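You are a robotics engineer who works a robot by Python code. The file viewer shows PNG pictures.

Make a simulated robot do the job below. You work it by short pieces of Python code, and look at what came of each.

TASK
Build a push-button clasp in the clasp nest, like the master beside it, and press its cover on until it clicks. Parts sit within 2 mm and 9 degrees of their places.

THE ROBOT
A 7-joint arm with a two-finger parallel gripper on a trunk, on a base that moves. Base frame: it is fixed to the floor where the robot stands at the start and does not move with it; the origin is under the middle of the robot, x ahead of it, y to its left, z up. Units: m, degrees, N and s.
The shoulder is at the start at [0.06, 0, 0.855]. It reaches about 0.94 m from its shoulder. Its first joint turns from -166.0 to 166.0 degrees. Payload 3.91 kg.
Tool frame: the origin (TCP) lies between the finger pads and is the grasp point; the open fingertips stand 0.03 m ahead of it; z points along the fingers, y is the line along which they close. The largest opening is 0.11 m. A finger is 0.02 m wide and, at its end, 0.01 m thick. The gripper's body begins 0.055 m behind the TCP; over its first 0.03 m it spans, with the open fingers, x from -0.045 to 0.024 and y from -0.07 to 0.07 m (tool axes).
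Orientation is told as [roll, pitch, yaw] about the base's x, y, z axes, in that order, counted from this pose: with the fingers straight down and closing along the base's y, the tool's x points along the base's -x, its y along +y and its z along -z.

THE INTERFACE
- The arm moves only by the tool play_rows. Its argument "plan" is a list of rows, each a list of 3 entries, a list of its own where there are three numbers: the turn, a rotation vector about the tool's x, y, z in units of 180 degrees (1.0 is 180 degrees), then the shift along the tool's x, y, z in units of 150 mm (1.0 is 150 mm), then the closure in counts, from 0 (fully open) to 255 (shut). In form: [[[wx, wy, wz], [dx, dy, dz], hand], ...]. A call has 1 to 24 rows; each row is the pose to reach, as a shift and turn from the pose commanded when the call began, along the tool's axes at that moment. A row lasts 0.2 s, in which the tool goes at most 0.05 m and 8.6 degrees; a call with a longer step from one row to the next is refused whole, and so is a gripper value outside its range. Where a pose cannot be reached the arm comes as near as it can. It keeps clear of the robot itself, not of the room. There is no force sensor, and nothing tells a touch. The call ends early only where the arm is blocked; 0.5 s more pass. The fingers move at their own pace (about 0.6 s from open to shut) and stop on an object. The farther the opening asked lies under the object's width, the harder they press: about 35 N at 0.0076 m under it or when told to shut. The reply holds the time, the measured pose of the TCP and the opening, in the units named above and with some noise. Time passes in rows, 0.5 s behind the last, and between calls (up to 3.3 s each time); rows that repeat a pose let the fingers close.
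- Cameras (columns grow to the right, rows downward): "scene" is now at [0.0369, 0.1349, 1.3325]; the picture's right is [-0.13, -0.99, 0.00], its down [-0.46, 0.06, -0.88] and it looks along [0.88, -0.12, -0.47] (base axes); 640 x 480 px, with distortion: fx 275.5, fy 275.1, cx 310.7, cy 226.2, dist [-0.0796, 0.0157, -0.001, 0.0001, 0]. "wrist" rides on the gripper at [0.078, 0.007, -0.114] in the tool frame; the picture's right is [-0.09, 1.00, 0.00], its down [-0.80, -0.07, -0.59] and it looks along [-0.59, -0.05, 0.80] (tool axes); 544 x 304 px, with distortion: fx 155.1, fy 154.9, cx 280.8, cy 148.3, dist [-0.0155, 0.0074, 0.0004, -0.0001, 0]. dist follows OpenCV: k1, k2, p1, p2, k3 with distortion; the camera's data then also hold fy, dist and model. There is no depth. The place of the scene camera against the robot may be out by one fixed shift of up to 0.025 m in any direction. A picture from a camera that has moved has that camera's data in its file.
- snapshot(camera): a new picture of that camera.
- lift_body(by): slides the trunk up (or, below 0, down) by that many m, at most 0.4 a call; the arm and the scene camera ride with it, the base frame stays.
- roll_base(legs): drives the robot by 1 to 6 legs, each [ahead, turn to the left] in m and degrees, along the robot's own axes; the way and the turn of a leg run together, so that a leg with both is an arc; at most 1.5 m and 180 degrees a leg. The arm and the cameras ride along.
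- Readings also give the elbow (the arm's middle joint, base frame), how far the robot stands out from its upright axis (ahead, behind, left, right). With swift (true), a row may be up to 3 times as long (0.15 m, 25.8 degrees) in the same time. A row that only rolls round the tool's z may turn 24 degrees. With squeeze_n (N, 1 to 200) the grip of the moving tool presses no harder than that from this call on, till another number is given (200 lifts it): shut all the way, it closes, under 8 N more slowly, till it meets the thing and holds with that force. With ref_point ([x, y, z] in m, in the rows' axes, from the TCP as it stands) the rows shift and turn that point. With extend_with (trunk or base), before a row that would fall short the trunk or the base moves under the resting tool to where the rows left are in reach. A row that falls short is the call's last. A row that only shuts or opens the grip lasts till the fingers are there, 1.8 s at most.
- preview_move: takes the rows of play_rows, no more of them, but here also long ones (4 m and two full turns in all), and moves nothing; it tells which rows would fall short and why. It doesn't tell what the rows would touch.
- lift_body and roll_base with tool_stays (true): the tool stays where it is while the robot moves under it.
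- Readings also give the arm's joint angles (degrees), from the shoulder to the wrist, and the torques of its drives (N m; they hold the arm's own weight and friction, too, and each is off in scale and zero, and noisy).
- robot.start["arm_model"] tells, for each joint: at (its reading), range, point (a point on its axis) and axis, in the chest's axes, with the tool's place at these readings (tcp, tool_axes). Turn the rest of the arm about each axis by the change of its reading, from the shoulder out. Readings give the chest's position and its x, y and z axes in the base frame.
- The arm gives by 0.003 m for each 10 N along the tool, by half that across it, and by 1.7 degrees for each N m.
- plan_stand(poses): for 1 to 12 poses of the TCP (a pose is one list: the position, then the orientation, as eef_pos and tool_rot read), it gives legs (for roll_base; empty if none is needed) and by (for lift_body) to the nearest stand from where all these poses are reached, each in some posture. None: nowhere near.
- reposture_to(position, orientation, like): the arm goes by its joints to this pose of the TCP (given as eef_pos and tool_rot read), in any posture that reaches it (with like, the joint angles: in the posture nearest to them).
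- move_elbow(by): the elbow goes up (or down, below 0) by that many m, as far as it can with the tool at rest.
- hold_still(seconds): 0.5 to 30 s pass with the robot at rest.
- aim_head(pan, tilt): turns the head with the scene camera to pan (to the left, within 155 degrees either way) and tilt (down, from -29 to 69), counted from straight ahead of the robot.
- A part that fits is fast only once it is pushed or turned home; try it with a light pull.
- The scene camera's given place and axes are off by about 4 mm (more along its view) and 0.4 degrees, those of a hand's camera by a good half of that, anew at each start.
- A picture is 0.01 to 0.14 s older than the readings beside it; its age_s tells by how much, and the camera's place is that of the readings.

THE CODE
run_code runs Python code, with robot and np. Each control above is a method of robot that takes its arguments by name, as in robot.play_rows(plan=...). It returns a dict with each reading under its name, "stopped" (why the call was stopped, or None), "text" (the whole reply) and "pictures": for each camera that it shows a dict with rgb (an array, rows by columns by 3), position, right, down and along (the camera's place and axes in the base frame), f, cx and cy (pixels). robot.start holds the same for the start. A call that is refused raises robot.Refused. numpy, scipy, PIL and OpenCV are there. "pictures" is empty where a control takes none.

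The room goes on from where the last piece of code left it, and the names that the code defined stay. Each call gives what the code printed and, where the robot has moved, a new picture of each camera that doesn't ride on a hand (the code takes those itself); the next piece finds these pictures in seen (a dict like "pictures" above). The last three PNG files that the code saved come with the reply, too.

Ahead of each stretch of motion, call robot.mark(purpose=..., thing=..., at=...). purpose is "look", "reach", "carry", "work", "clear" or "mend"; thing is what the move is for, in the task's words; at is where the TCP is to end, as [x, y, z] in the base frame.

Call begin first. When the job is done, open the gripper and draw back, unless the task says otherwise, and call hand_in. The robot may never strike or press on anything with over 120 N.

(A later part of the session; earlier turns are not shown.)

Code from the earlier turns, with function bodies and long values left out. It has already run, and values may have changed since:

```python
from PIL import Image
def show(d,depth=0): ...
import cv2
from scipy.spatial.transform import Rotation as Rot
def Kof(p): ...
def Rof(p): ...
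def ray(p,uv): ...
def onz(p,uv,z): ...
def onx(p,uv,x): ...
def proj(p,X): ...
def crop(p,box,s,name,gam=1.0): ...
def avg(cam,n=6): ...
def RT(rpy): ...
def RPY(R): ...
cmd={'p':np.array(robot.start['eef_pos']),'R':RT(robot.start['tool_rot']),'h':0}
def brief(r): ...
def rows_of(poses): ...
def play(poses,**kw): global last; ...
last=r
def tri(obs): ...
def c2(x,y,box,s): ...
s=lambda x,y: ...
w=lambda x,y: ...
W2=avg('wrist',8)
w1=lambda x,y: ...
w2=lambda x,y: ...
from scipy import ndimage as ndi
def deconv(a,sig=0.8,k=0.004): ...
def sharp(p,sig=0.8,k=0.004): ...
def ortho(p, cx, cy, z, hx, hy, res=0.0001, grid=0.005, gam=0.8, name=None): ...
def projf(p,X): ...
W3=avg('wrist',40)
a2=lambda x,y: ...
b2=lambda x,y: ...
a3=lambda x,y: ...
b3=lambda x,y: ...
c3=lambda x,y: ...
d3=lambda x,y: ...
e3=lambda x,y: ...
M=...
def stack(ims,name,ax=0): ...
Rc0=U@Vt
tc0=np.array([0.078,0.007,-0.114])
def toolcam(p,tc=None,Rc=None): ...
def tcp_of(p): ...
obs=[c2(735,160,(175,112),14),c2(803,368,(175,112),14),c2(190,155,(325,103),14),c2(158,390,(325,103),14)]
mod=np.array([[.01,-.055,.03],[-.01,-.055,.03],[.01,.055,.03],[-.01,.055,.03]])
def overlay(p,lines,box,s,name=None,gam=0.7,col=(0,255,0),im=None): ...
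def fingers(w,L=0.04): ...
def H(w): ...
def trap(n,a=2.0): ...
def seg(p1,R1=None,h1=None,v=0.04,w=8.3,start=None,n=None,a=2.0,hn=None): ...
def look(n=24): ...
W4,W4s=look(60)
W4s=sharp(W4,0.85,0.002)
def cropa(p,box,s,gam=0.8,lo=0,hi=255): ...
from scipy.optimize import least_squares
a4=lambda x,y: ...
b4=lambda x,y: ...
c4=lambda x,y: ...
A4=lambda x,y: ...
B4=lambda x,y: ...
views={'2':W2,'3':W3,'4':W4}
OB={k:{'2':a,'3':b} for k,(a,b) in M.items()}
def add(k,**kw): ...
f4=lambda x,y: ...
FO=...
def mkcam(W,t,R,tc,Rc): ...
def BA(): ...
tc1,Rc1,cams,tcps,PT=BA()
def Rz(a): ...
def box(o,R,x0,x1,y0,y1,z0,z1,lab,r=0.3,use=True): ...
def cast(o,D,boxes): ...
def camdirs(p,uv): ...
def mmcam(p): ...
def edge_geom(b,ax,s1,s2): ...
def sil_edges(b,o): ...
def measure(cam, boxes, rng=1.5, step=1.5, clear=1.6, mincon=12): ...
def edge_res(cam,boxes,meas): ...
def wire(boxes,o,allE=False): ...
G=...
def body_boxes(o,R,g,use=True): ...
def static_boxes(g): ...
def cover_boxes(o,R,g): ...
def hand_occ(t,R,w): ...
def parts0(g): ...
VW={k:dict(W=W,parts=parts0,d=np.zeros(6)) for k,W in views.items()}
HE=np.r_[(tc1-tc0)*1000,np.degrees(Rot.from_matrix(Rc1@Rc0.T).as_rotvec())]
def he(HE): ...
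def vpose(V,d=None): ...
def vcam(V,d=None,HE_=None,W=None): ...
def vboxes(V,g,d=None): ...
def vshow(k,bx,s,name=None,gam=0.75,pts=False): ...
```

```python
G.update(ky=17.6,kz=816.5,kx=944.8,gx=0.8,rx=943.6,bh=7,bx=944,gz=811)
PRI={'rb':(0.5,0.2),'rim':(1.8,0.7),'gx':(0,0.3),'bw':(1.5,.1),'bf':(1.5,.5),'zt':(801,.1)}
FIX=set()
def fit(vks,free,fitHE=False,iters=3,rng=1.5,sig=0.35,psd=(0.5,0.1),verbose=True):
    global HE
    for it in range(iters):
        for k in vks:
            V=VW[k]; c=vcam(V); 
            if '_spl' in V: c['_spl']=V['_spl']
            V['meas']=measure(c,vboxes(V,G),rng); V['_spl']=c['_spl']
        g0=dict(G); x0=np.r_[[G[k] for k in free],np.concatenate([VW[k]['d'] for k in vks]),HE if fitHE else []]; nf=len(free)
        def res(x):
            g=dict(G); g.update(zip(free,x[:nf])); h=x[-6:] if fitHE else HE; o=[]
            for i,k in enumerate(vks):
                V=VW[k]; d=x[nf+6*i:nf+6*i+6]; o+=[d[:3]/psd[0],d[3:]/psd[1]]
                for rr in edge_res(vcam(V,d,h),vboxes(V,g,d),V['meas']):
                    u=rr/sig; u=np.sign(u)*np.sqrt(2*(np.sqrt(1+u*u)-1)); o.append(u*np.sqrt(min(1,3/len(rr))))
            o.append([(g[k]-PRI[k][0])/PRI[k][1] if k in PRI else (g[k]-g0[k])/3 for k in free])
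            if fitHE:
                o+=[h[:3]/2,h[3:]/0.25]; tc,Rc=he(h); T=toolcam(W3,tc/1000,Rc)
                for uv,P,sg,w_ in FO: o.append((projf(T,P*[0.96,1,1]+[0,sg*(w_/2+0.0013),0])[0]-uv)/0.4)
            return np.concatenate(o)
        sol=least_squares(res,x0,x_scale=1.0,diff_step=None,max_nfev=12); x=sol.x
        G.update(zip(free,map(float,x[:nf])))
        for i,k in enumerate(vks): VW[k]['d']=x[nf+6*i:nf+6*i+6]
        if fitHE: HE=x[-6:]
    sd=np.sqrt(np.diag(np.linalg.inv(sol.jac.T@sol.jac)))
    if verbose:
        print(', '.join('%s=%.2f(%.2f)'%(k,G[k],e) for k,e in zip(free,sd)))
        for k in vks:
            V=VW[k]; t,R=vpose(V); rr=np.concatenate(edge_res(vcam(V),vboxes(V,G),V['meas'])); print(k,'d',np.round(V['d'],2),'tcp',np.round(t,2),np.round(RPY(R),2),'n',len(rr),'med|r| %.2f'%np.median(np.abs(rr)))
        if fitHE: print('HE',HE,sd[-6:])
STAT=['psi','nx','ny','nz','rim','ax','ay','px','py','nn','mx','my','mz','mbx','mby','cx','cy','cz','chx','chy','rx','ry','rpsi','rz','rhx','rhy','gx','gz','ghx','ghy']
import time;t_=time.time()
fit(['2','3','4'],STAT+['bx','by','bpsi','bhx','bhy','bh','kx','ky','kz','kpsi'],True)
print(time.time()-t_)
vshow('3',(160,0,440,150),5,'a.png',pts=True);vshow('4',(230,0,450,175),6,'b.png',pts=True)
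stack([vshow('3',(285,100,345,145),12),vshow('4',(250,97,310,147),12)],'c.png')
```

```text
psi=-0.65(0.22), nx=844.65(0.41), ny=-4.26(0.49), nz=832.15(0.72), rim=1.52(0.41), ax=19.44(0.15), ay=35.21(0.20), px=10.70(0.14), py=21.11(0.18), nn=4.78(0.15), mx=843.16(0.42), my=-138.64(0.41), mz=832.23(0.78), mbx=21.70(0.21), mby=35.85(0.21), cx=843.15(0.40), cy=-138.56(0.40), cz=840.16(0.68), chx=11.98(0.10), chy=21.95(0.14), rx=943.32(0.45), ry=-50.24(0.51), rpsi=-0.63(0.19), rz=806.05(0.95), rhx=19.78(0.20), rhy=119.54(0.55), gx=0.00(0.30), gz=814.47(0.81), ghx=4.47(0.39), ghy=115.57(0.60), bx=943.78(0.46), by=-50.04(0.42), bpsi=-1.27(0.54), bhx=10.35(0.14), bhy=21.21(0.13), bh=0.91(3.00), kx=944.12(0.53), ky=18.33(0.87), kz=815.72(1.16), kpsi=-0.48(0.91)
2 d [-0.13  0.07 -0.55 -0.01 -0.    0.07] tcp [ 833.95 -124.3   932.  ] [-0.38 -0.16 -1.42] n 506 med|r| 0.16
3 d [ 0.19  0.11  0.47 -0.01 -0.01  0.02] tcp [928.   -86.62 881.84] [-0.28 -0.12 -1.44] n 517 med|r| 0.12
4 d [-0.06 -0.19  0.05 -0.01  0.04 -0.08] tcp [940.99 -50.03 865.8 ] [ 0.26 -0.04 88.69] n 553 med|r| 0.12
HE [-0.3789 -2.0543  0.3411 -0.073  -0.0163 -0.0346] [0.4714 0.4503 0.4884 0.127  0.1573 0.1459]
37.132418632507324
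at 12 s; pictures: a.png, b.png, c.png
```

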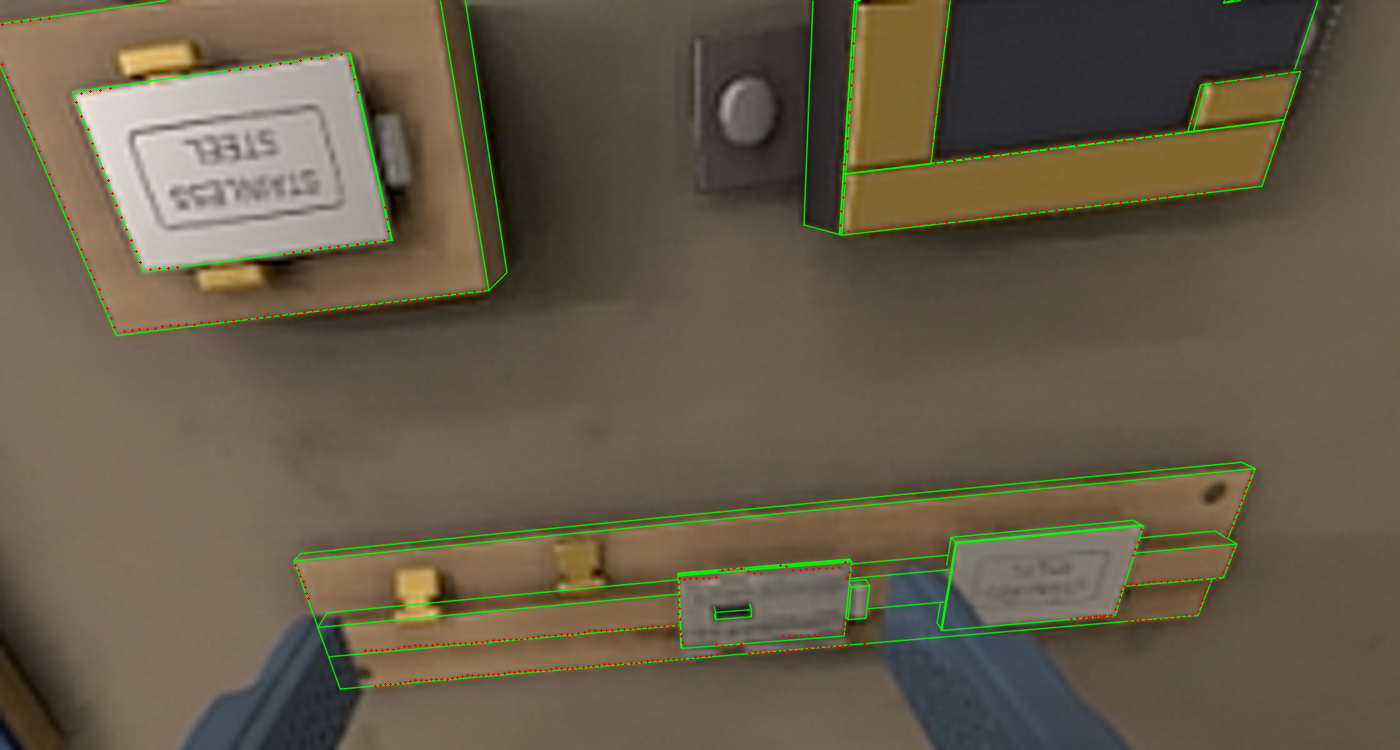

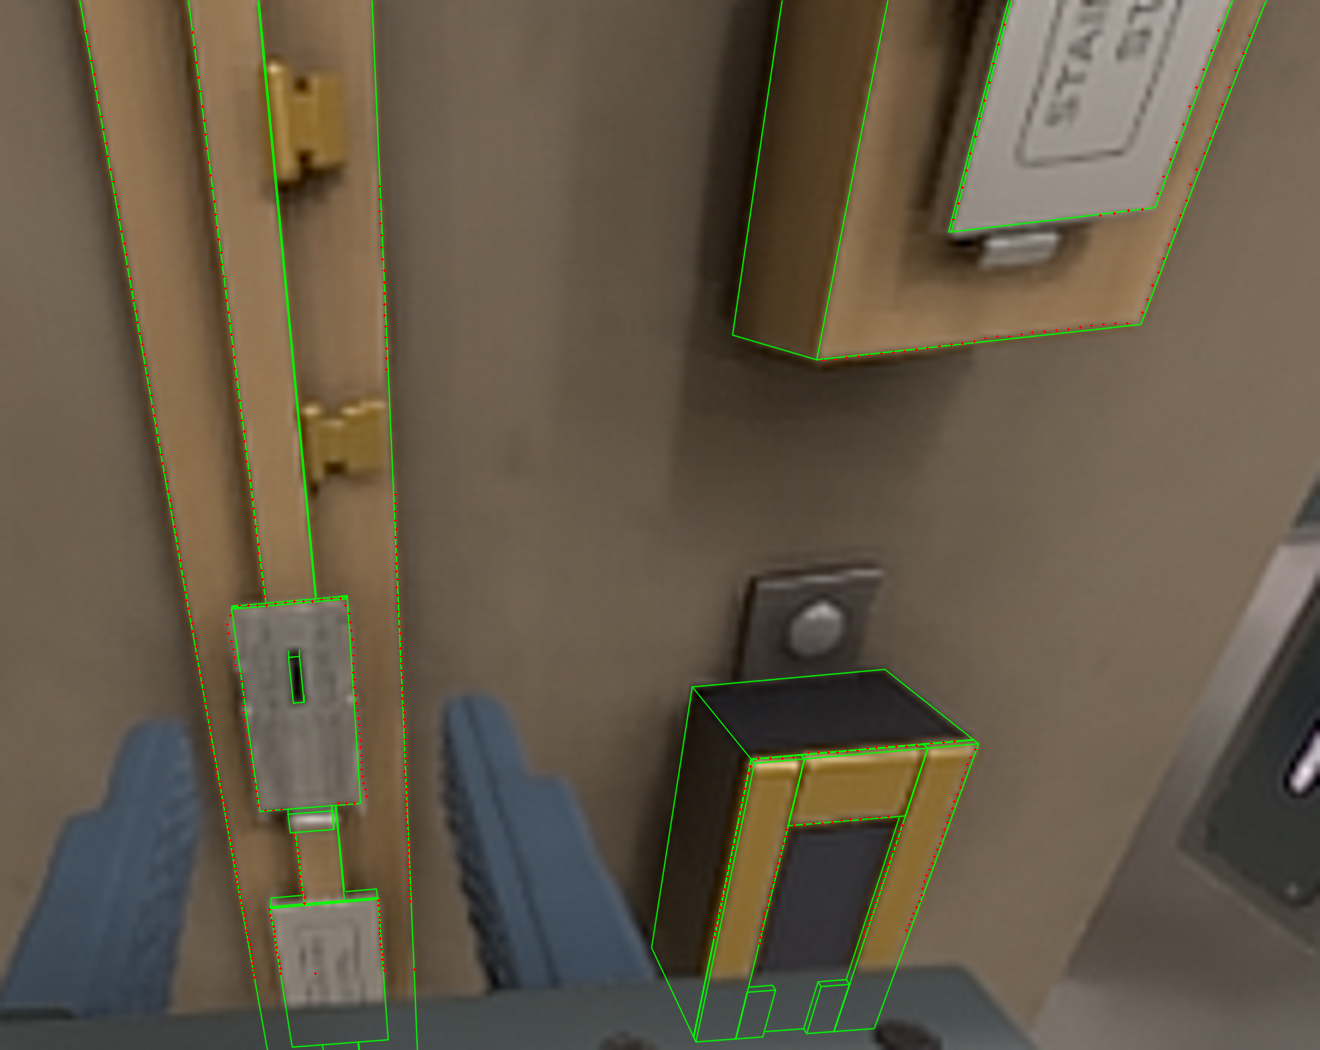

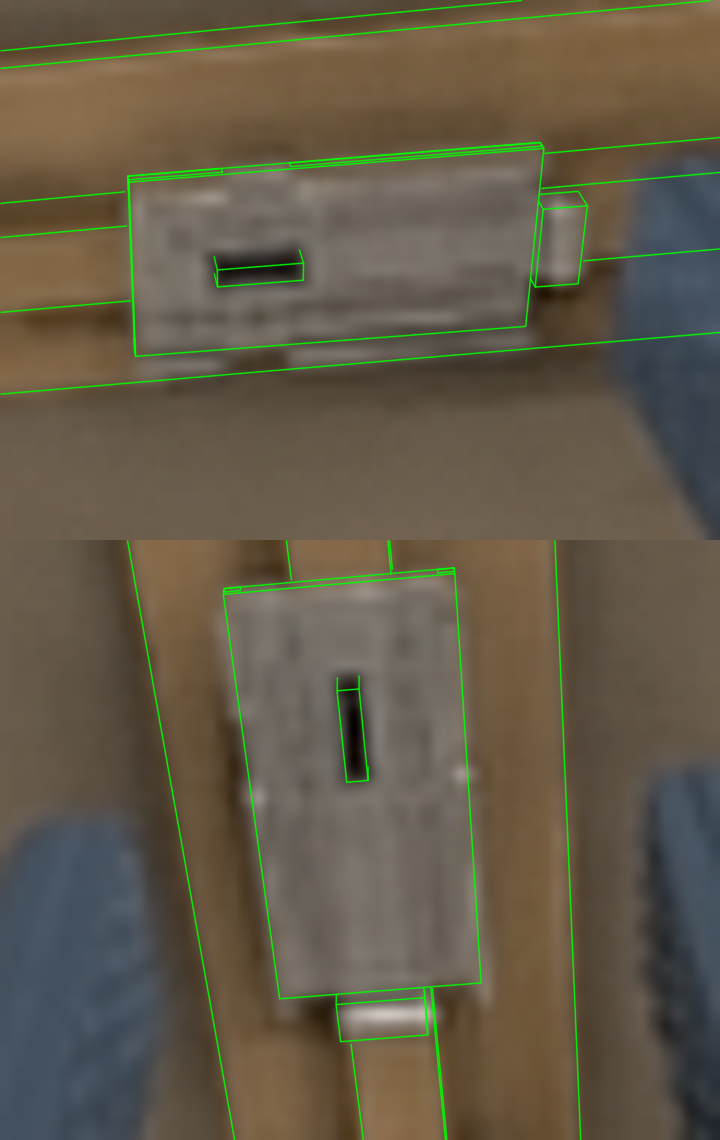

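```python
C={k:vcam(V) for k,V in VW.items()}
def T3(**kw):
    X,e=tri([(C[k[1:]],uv) for k,uv in kw.items()]); return np.round(X,1),np.round(e,2)
print('far wall notch+',T3(v3=b3(482,600),v4=c4(360,515)))
print('far wall notch-',T3(v3=b3(385,605),v4=c4(332,365)))
print('far wall end+',T3(v3=b3(890,568),v4=c4(412,922)))
print('far wall end-',T3(v3=b3(230,615),v4=c4(295,180)))
print('near wall notch+',T3(v3=b3(505,312),v4=c4(737,472)))
print('near wall end+',T3(v3=b3(900,285),v4=c4(780,900)))
print('near wall end-',T3(v3=b3(222,335),v4=c4(718,160)))
print('rib ends',T3(v3=b3(353,450),v4=c4(532,290)),T3(v3=b3(508,440),v4=c4(545,490)))
for k in ['spring','tab','Ab','Ac','Bb','Bc','nscrew','rscrew','mcap1','mcap2']: print(k,T3(**{'v'+a:b for a,b in OB[k].items()}))
def Cs(k):
    V=VW[k]; c=vcam(V,W=sharp(V['W'],0.85,0.003)); c['position']=c['position']/1000; return c
stack([ortho(Cs('3'),0.944,-0.048,0.820,0.015,0.03,0.00005),ortho(Cs('4'),0.944,-0.048,0.820,0.015,0.03,0.00005)],'a.png')
stack([ortho(Cs('3'),0.934,-0.117,0.810,0.015,0.032,0.00005),ortho(Cs('4'),0.934,-0.117,0.810,0.015,0.032,0.00005)],'b.png')
```

```text
far wall notch+ (array([952.6, -55.1, 822.4]), array([0.53, 0.53]))
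far wall notch- (array([953.4, -61.5, 819.7]), array([0.06, 0.06]))
far wall end+ (array([953.9, -29.3, 820.3]), array([0.01, 0.01]))
far wall end- (array([953.6, -71.2, 819.3]), array([0.33, 0.33]))
near wall notch+ (array([933.9, -53.6, 819.5]), array([0.09, 0.09]))
near wall end+ (array([933.5, -30.3, 822.6]), array([0.45, 0.45]))
near wall end- (array([933.3, -70.5, 820.6]), array([0.5, 0.5]))
rib ends (array([943.3, -63.1, 817. ]), array([0.18, 0.18])) (array([943.7, -53. , 817.7]), array([0.25, 0.25]))
spring (array([943.6, -57.9, 817. ]), array([0.32, 0.12, 0.24]))
tab (array([943.8, -26.2, 817.1]), array([0.31, 0.31]))
Ab (array([ 929.8, -137.5,  811.4]), array([0.34, 0.24, 0.16]))
Ac (array([ 936.4, -138.1,  817.3]), array([0.42, 0.07, 0.37]))
Bb (array([927.4, -96. , 811.5]), array([0.41, 0.5 , 0.1 ]))
Bc (array([936.4, -96. , 809.2]), array([0.2 , 0.23, 0.26]))
nscrew (array([843.9, -52.6, 807.5]), array([0.12, 0.21, 0.12]))
rscrew (array([929.3,  61. , 807.1]), array([0.11, 0.11]))
mcap1 (array([ 828.4, -146.4,  838. ]), array([0.34, 0.34]))
mcap2 (array([ 857.8, -147.1,  838.2]), array([0.42, 0.42]))
at 12 s; pictures: a.png, b.png
```

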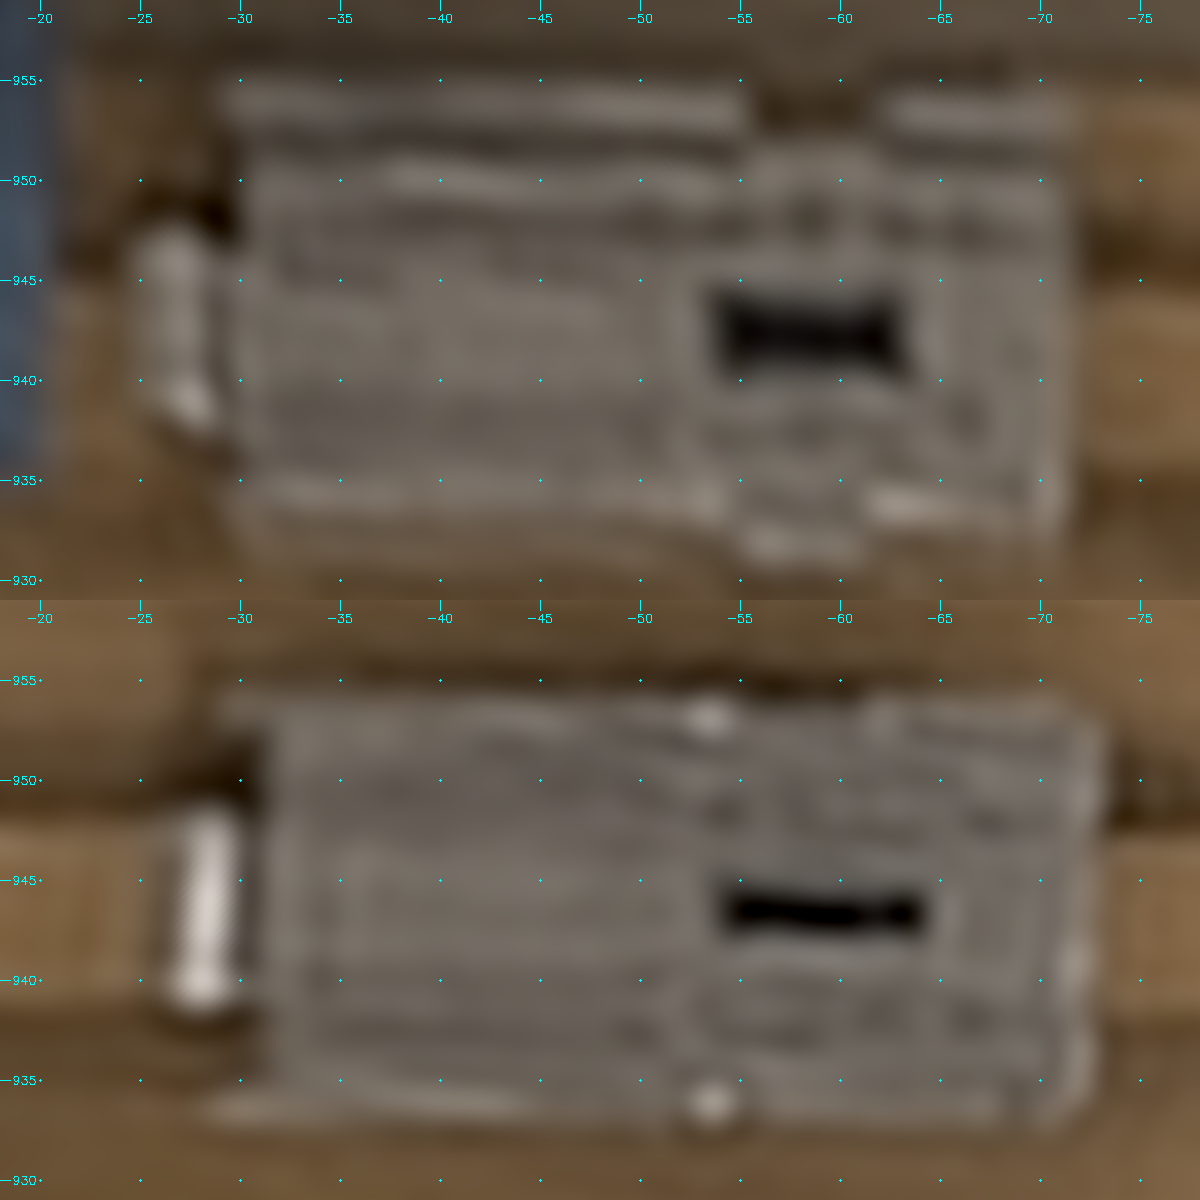

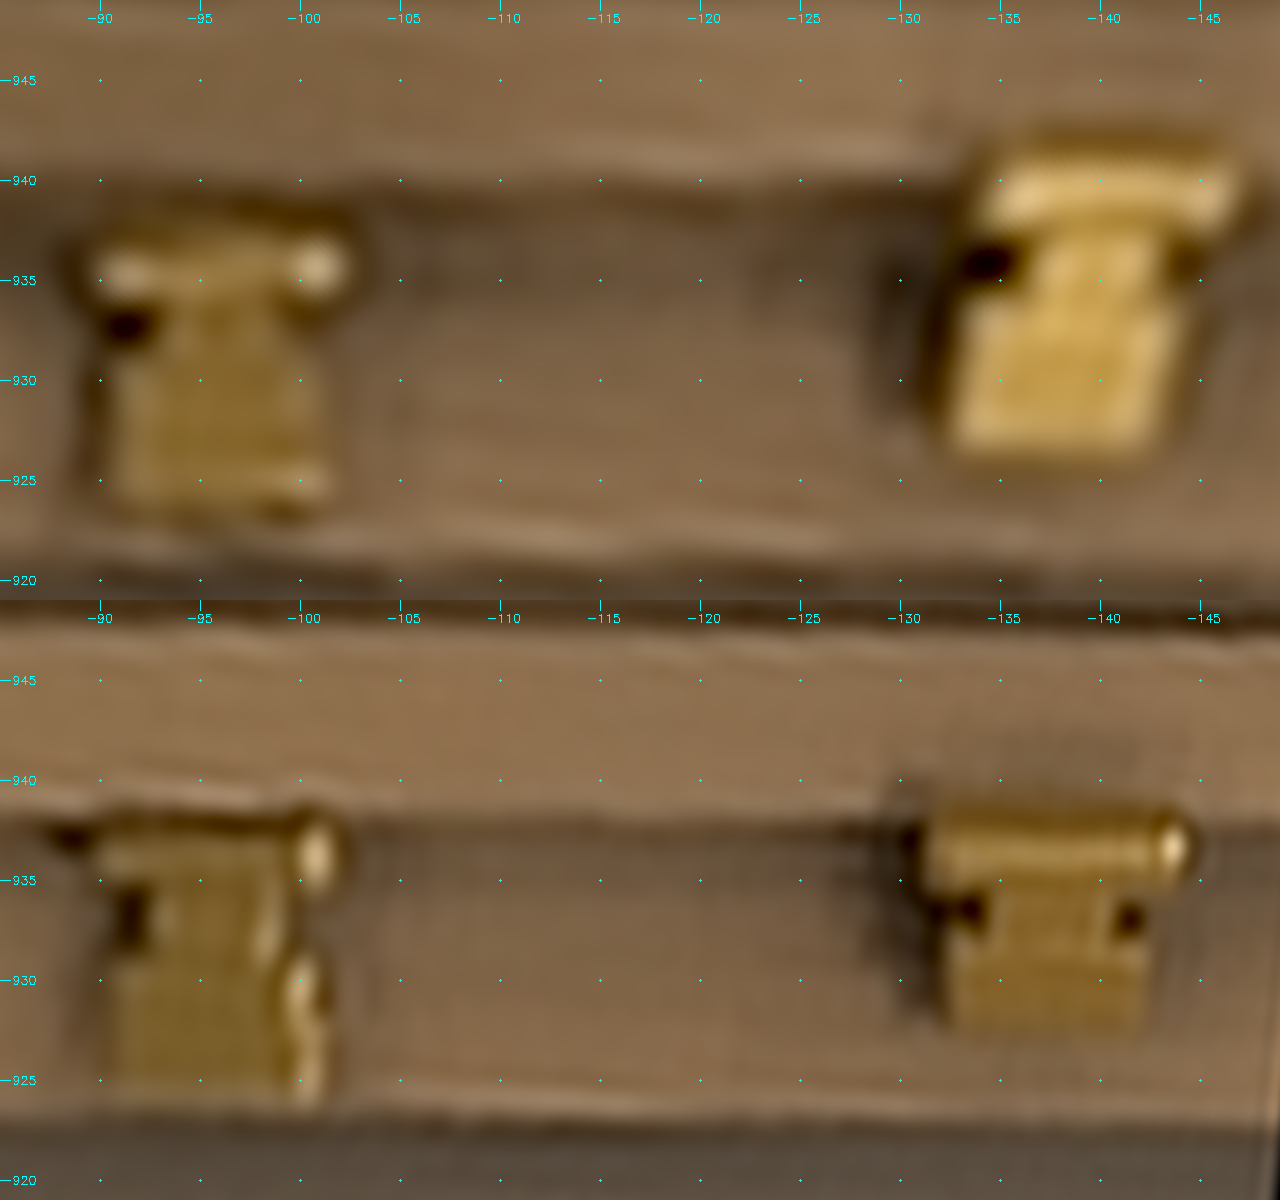

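```python
G.update(bh=6.2,bf=1.5,bhx=10.6,bhy=21.1,bx=943.6,by=-50.2,bpsi=-1.2,gz=814.1,bn=-7.9)
def addview(k,parts,n=24,free=[],**kw):
    W,Ws=look(n); VW[k]=dict(W=W,parts=parts,d=np.zeros(6)); fit([k],free,False,iters=2,**kw)
    t,R=vpose(VW[k]); VW[k]['off']=t-cmd['p']*1000; print('actual-cmd',np.round(VW[k]['off'],2),'drot',np.round(np.degrees(Rot.from_matrix(R@cmd['R'].T).as_rotvec()),2),'w',last['gripper_width'])
def parts0n(g):
    B=parts0(g)
    for b in B[:7]: b['use']=False
    return B
for V in VW.values(): V['parts']=parts0n
r=play(seg([0.9416,-0.047,0.8486],None,H(0.034),v=0.01))
addview('5',parts0n)
stack([vshow('5',(245,90,325,160),16)],'a.png')
```

```text
{'stopped': None, 'time_s': 12.3, 'eef_pos': [0.9442, -0.0467, 0.846], 'tool_rot': [0.0, 0.0, 88.7], 'gripper_width': 0.0341, 'joint torques': [-0.73, -16.79, 0.92, -8.04, -0.1, -0.12, 0.01]}
cmd [941.6 -47.  848.6] [ 0.   0.  88.7] cam->tcp [944.3048 -47.6207 846.7386] [-0.0206 -0.0251 88.7772]

5 d [-0.08 -0.01 -0.37  0.01 -0.08 -0.01] tcp [944.23 -47.63 846.36] [-0.1  -0.03 88.77] n 347 med|r| 0.13
actual-cmd [ 2.63 -0.63 -2.24] drot [ 0.03 -0.1   0.07] w 0.0341
at 12 s; pictures: scene, a.png
```

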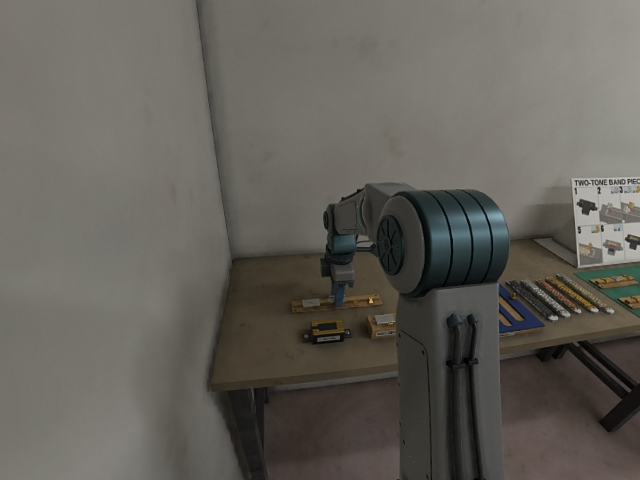

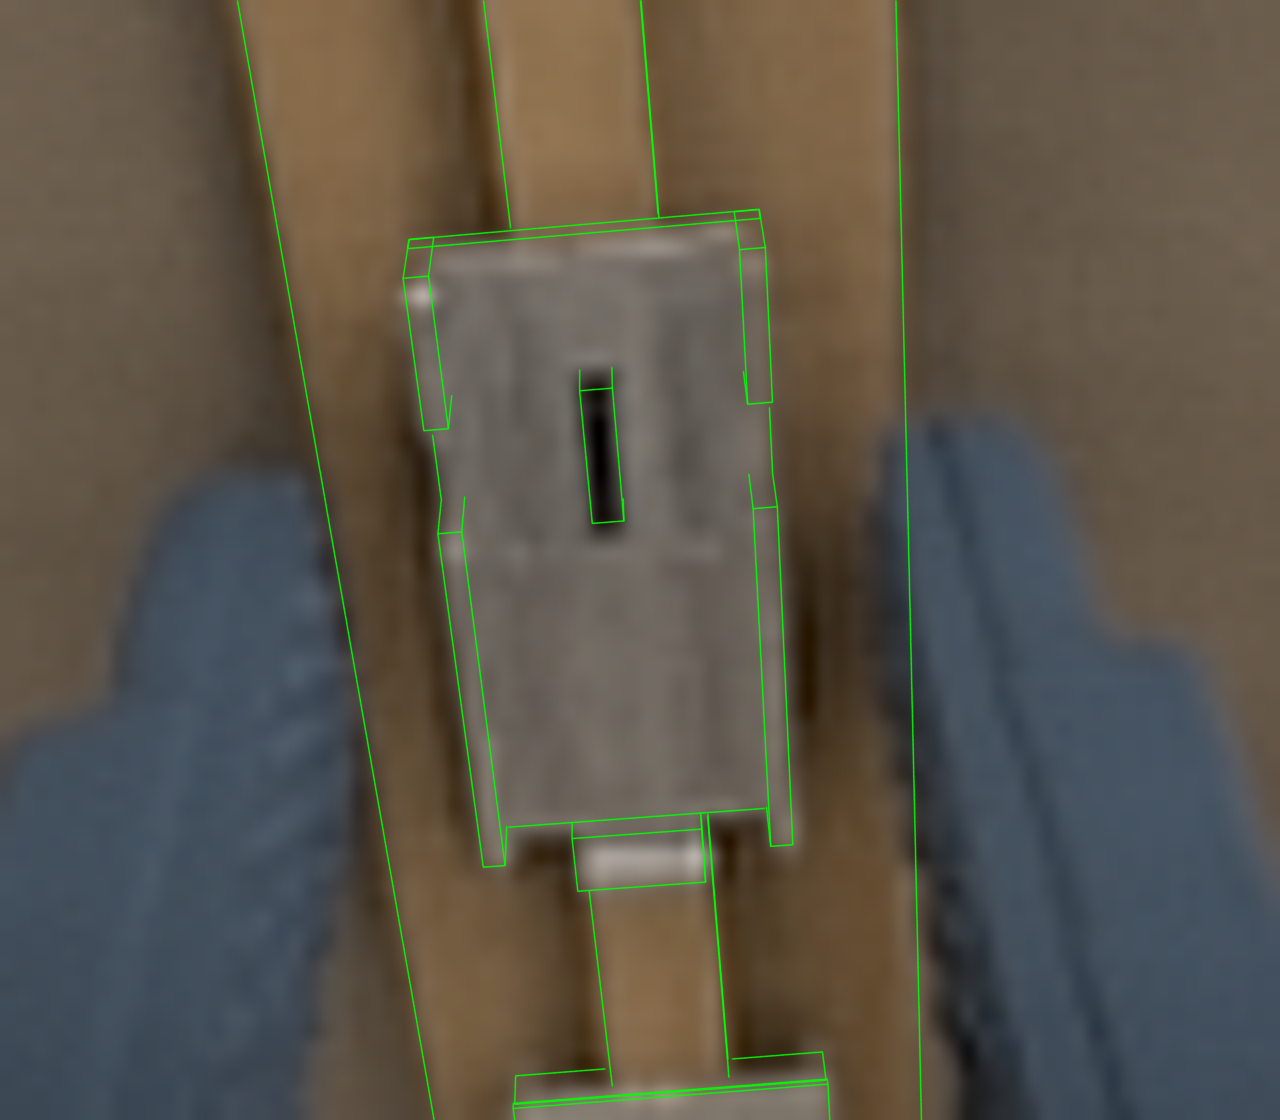

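```python
r=play([(cmd['p'],cmd['R'],255)],squeeze_n=18)
addview('6',parts0n)
stack([vshow('6',(245,90,325,160),16)],'a.png')
```

```text
{'stopped': None, 'time_s': 13.3, 'eef_pos': [0.9441, -0.0471, 0.846], 'tool_rot': [0.0, 0.0, 88.7], 'gripper_width': 0.0202, 'joint torques': [-1.25, -15.8, 0.87, -8.51, -0.1, -0.08, 0.03]}
cmd [941.6 -47.  848.6] [ 0.   0.  88.7] cam->tcp [944.1477 -47.9631 846.6986] [-0.0432 -0.0021 88.779 ]

6 d [-0.17 -0.1  -0.37 -0.   -0.08 -0.  ] tcp [943.98 -48.06 846.33] [-0.12 -0.   88.78] n 320 med|r| 0.16
actual-cmd [ 2.38 -1.06 -2.27] drot [-0.   -0.12  0.08] w 0.0202
at 13 s; pictures: scene, a.png
```

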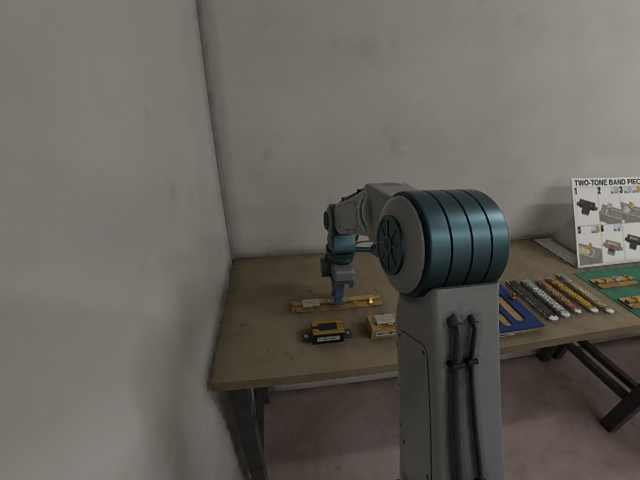

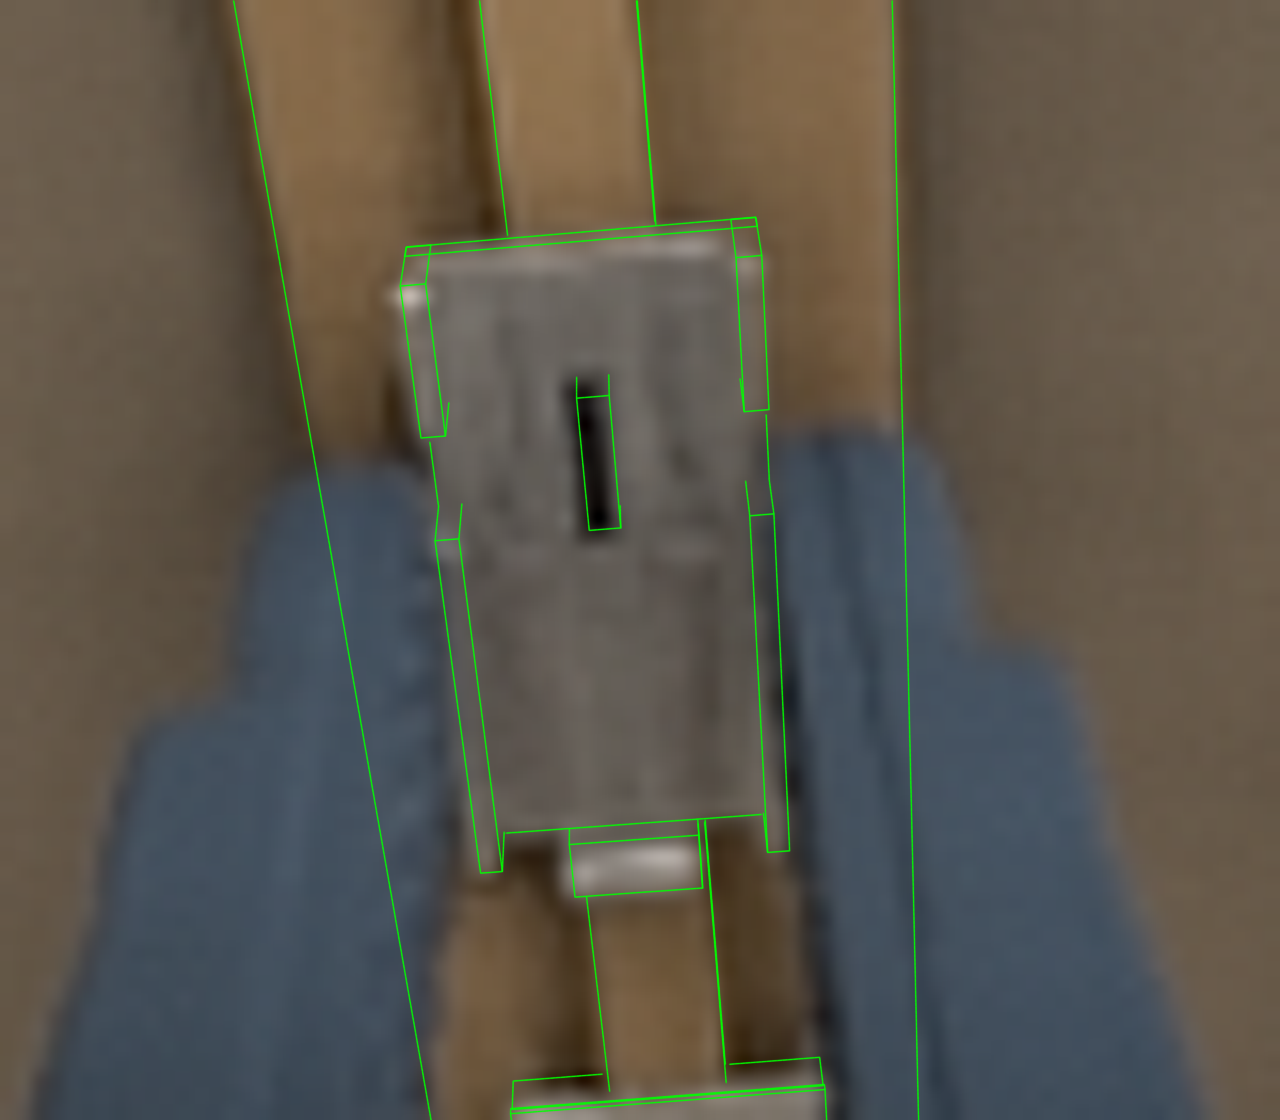

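```python
def arc(p1,R1=None,h1=None,up0=0.04,up1=0.03,v=0.035,w=8.3,start=None,n=None,rot=(0.1,0.95),hs=(0,1),a=2.5):
    p0_,Ra,h0=start if start else (cmd['p'],cmd['R'],cmd['h'])
    R1=Ra if R1 is None else R1; h1=h0 if h1 is None else h1; p1=np.array(p1,float)
    rv=Rot.from_matrix(Ra.T@R1).as_rotvec() if np.ndim(R1)==2 else np.array(R1)
    u0=np.array([0,0,up0]) if np.ndim(up0)==0 else np.array(up0); u1=np.array([0,0,up1]) if np.ndim(up1)==0 else np.array(up1)
    P=[p0_,p0_+u0,p1+u1,p1]
    def mk(n):
        out=[]
        for s_ in trap(n,a):
            p=(1-s_)**3*P[0]+3*(1-s_)**2*s_*P[1]+3*(1-s_)*s_**2*P[2]+s_**3*P[3]
            q=np.clip((s_-rot[0])/(rot[1]-rot[0]),0,1); hq=np.clip((s_-hs[0])/(hs[1]-hs[0]),0,1)
            out.append((p,Ra@Rot.from_rotvec(rv*q).as_matrix(),h0+(h1-h0)*hq))
        return out
    n=n or 3
    while True:
        o=mk(n); pp=np.array([p0_]+[x[0] for x in o]); RR=[Ra]+[x[1] for x in o]
        if np.linalg.norm(np.diff(pp,axis=0),axis=1).max()<=v and max(np.degrees(Rot.from_matrix(RR[i].T@RR[i+1]).magnitude()) for i in range(n))<=w: return o
        n+=1
def held_body(g):
    t,R=g['_t'],g['_R']; Rb=R@RT([0,0,90]).T@Rz(g['hpsi'])
    B=body_boxes(t+R@np.array([g['hx'],g['hy'],g['hz']]),Rb,g,False)
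    return B+parts0(g)[7:]
G.update(hx=2.15,hy=0,hz=32.2,hpsi=0)
robot.mark(purpose='carry',thing='clasp body to the clasp nest',at=[0.8447,-0.002,0.8644])
P=arc([0.8425,-0.0015,0.8725],RT([0,0,89.3]),None,0.05,0.025,v=0.025)
print(np.round([p[0]*1000 for p in P],1))
r=play(P)
addview('7',held_body)
stack([vshow('7',(235,75,335,165),13)],'a.png'); crop(sharp(VW['7']['W']),(235,75,335,165),13,'b.png',0.75)
```

```text
[[941.4 -46.9 852.5]
 [938.5 -45.6 862.9]
 [927.9 -40.7 875.6]
 [911.4 -33.1 884.3]
 [892.  -24.2 888.7]
 [872.7 -15.4 889. ]
 [856.2  -7.8 885.8]
 [845.6  -2.9 879.7]
 [842.7  -1.6 874.4]
 [842.5  -1.5 872.5]]
{'stopped': None, 'time_s': 15.6, 'eef_pos': [0.8422, -0.0017, 0.871], 'tool_rot': [0.0, 0.0, 89.3], 'gripper_width': 0.0202, 'joint torques': [-0.28, -11.2, 0.89, -8.2, -0.07, -0.12, -0.03]}
cmd [842.5  -1.5 872.5] [ 0.   0.  89.3] cam->tcp [842.9503  -2.0808 871.1462] [-0.0134  0.0371 89.1701]

7 d [ 0.7  -1.   -0.17  0.06 -0.03  0.03] tcp [843.65  -3.08 870.98] [-0.05 -0.03 89.2 ] n 290 med|r| 0.14
actual-cmd [ 1.15 -1.58 -1.52] drot [ 0.03 -0.05 -0.1 ] w 0.0202
at 16 s; pictures: scene, a.png, b.png
```

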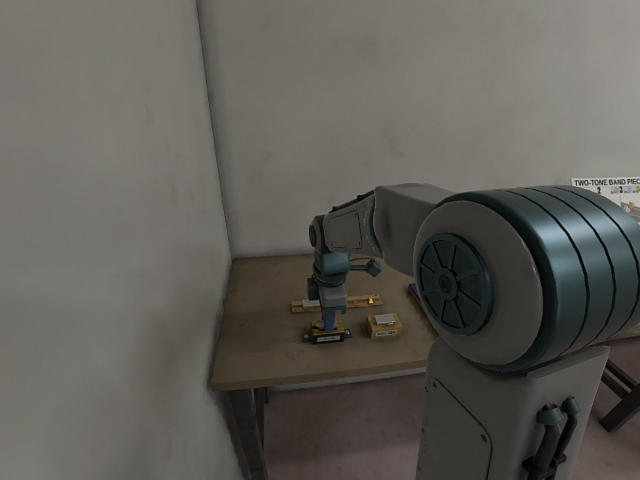

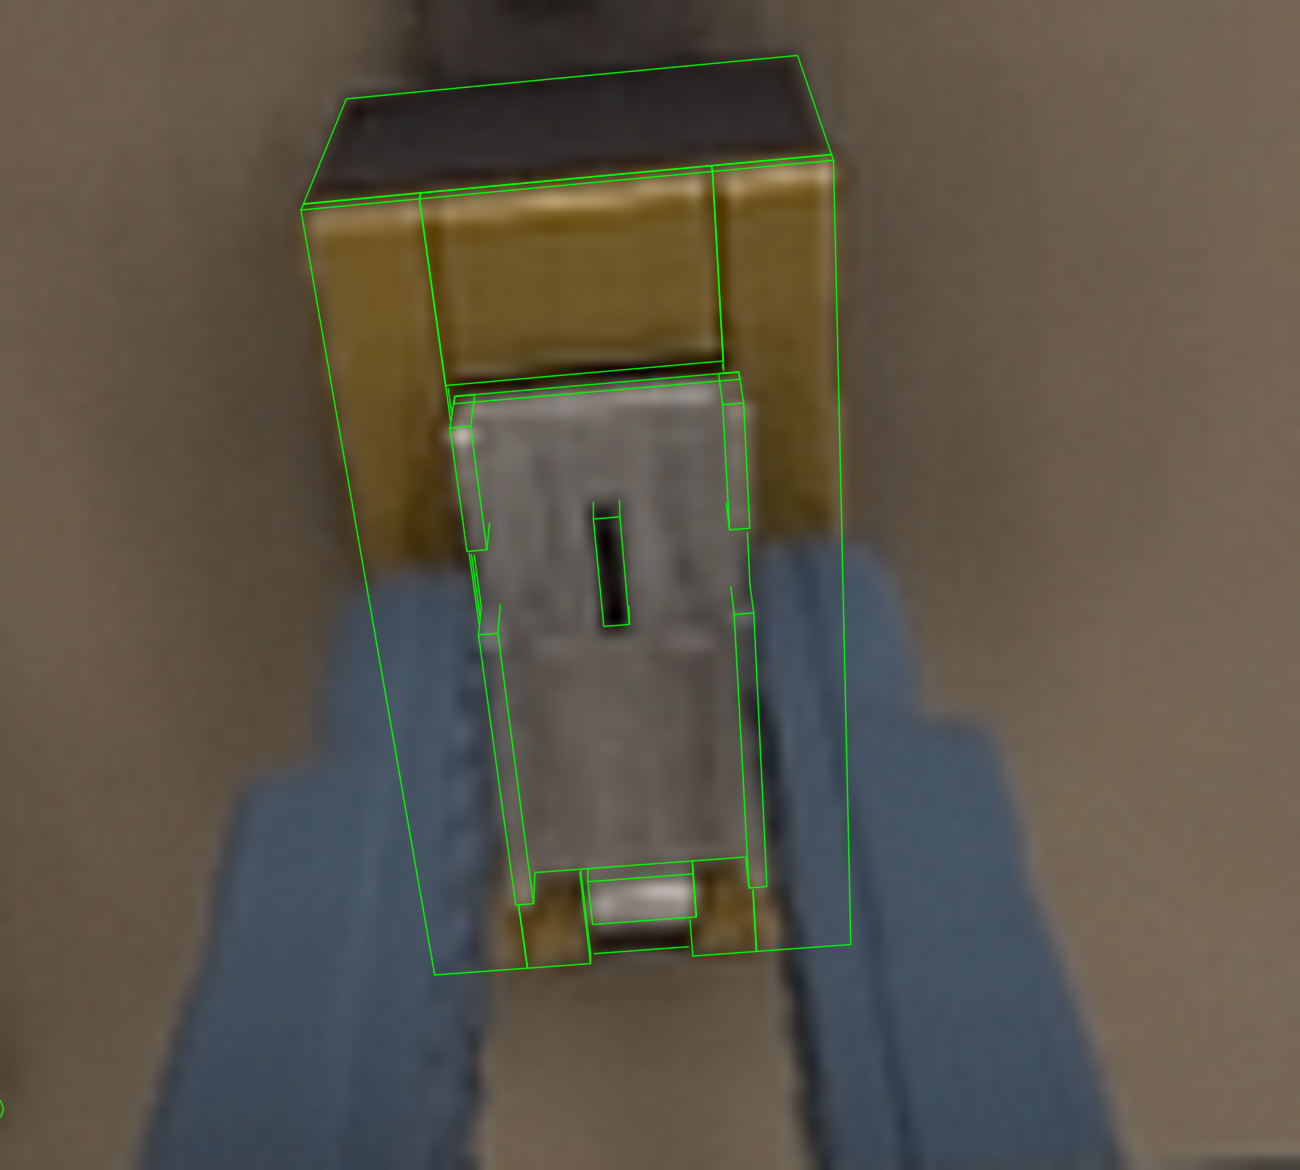

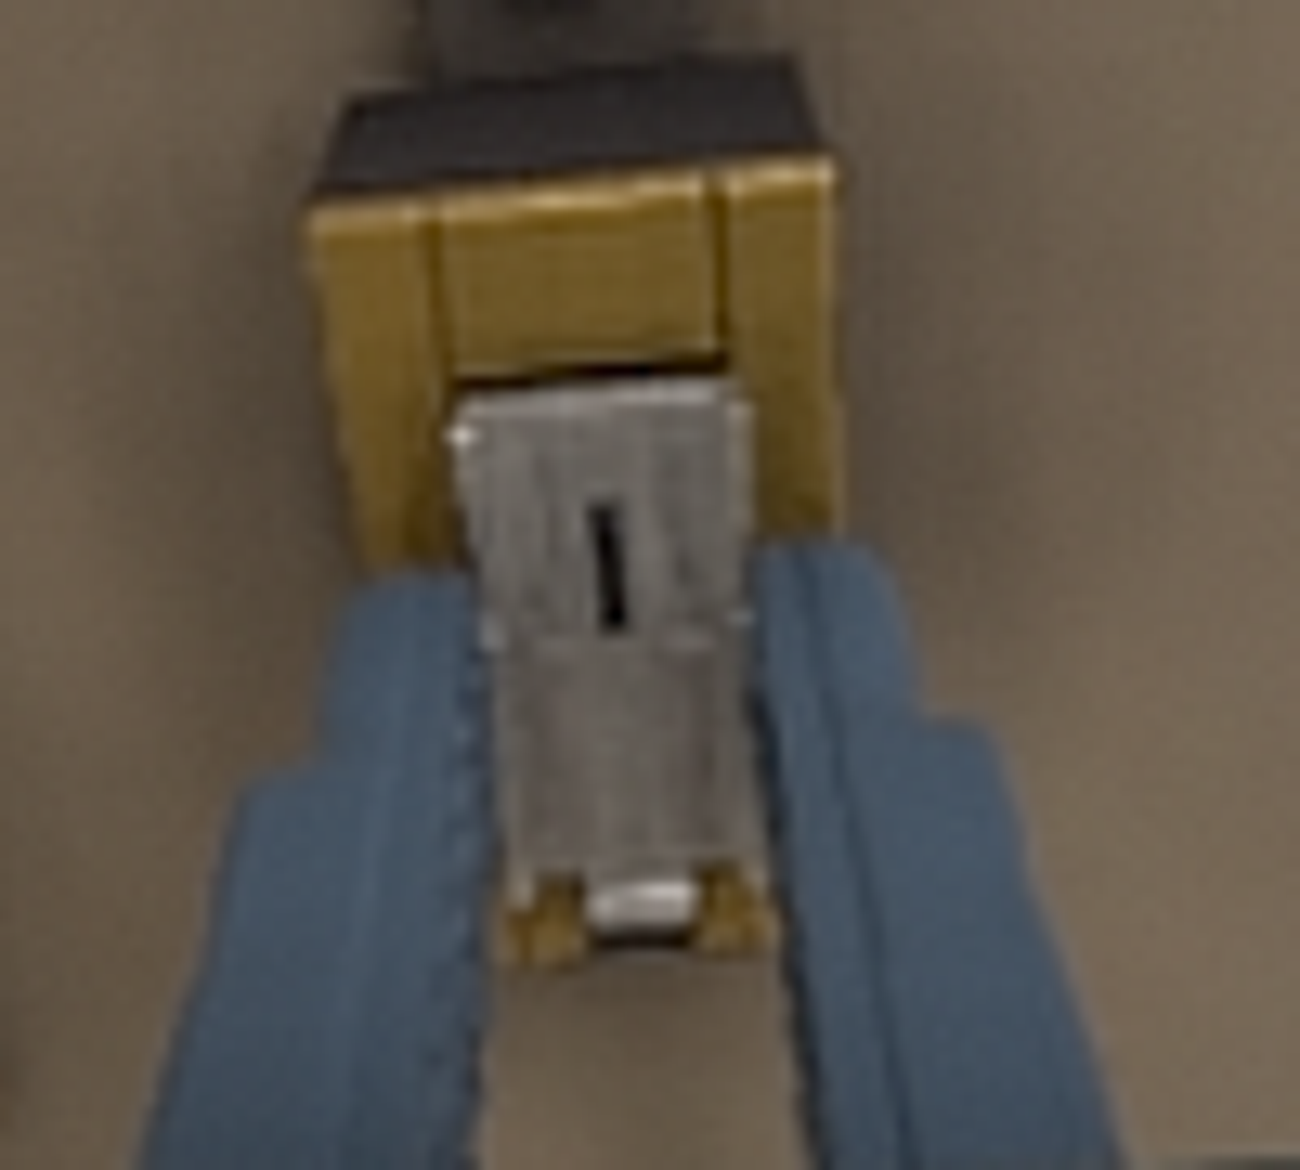

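```python
t_=time.time()
fit(['2','3','4','5','7'],STAT+['kx','ky','kz','kpsi'],True,iters=2)
print(time.time()-t_)
V=VW['7']; B=vboxes(V,G)
for m,rr in zip(V['meas'],edge_res(vcam(V),B,V['meas'])): print(m['bi'],B[m['bi']]['lab'],m['e'],len(rr),'%.2f %.2f'%(np.median(rr),rr.std()))
stack([vshow('7',(235,75,335,165),13,pts=True)],'a.png')
stack([ortho(Cs('7'),0.844,-0.004,0.8335,0.025,0.04,0.0000625),],'b.png')
stack([ortho(Cs('7'),0.844,-0.004,0.845,0.018,0.035,0.00005),],'c.png')
```

```text
psi=-0.61(0.18), nx=844.29(0.31), ny=-4.19(0.39), nz=832.43(0.61), rim=1.41(0.32), ax=19.44(0.12), ay=35.15(0.17), px=10.84(0.12), py=21.00(0.16), nn=4.84(0.11), mx=842.78(0.36), my=-138.75(0.35), mz=832.11(0.68), mbx=21.81(0.20), mby=35.99(0.19), cx=842.79(0.35), cy=-138.60(0.34), cz=840.18(0.60), chx=12.01(0.08), chy=22.04(0.11), rx=943.34(0.36), ry=-50.45(0.40), rpsi=-0.63(0.16), rz=805.72(0.82), rhx=19.89(0.16), rhy=119.74(0.46), gx=0.00(0.30), gz=813.81(0.77), ghx=4.61(0.36), ghy=116.15(0.54), kx=944.11(0.43), ky=18.54(0.75), kz=815.14(1.04), kpsi=-0.66(0.81)
2 d [-0.38  0.23 -0.28  0.    0.05  0.02] tcp [ 833.7  -124.14  932.27] [-0.37 -0.1  -1.47] n 447 med|r| 0.18
3 d [ 0.1   0.23  0.46 -0.03 -0.01  0.01] tcp [927.91 -86.5  881.83] [-0.3  -0.12 -1.45] n 428 med|r| 0.13
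4 d [-0.17  0.08  0.5   0.01  0.03 -0.  ] tcp [940.88 -49.75 866.25] [ 0.24 -0.07 88.77] n 488 med|r| 0.12
5 d [-0.08  0.13 -0.14  0.   -0.01  0.01] tcp [944.23 -47.49 846.6 ] [-0.03 -0.03 88.79] n 348 med|r| 0.10
7 d [ 0.54 -0.67 -0.53  0.02  0.   -0.03] tcp [843.49  -2.75 870.61] [-0.01  0.02 89.14] n 290 med|r| 0.10
HE [-0.2082 -1.6112  0.0444  0.075  -0.0048  0.0007] [0.3719 0.3529 0.4381 0.0928 0.1147 0.1319]
27.19316816329956
3 yel (0, -1, -1) 3 -0.09 0.04
3 yel (1, -1, -1) 9 -0.23 0.27
3 yel (1, 1, 1) 17 -0.08 0.20
4 yel (0, -1, -1) 3 0.08 0.07
4 yel (1, -1, 1) 18 -0.04 0.39
4 yel (1, 1, -1) 1 -0.26 0.00
5 yel (0, -1, -1) 12 -0.01 0.08
6 yel (0, 1, 1) 1 -0.49 0.00
6 yel (1, -1, -1) 5 0.24 0.34
7 yel (0, 1, 1) 2 0.85 0.00
7 yel (1, 1, 1) 5 -0.15 0.09
12 wood (0, 1, 1) 15 -0.16 0.14
12 wood (1, 1, 1) 89 0.10 0.10
13 ridge (0, 1, 1) 4 0.02 0.06
13 ridge (1, 1, 1) 86 0.01 0.15
21 steel (0, -1, -1) 6 -0.10 0.24
21 steel (0, 1, 1) 14 -0.01 0.16
at 16 s; pictures: a.png, b.png, c.png
```

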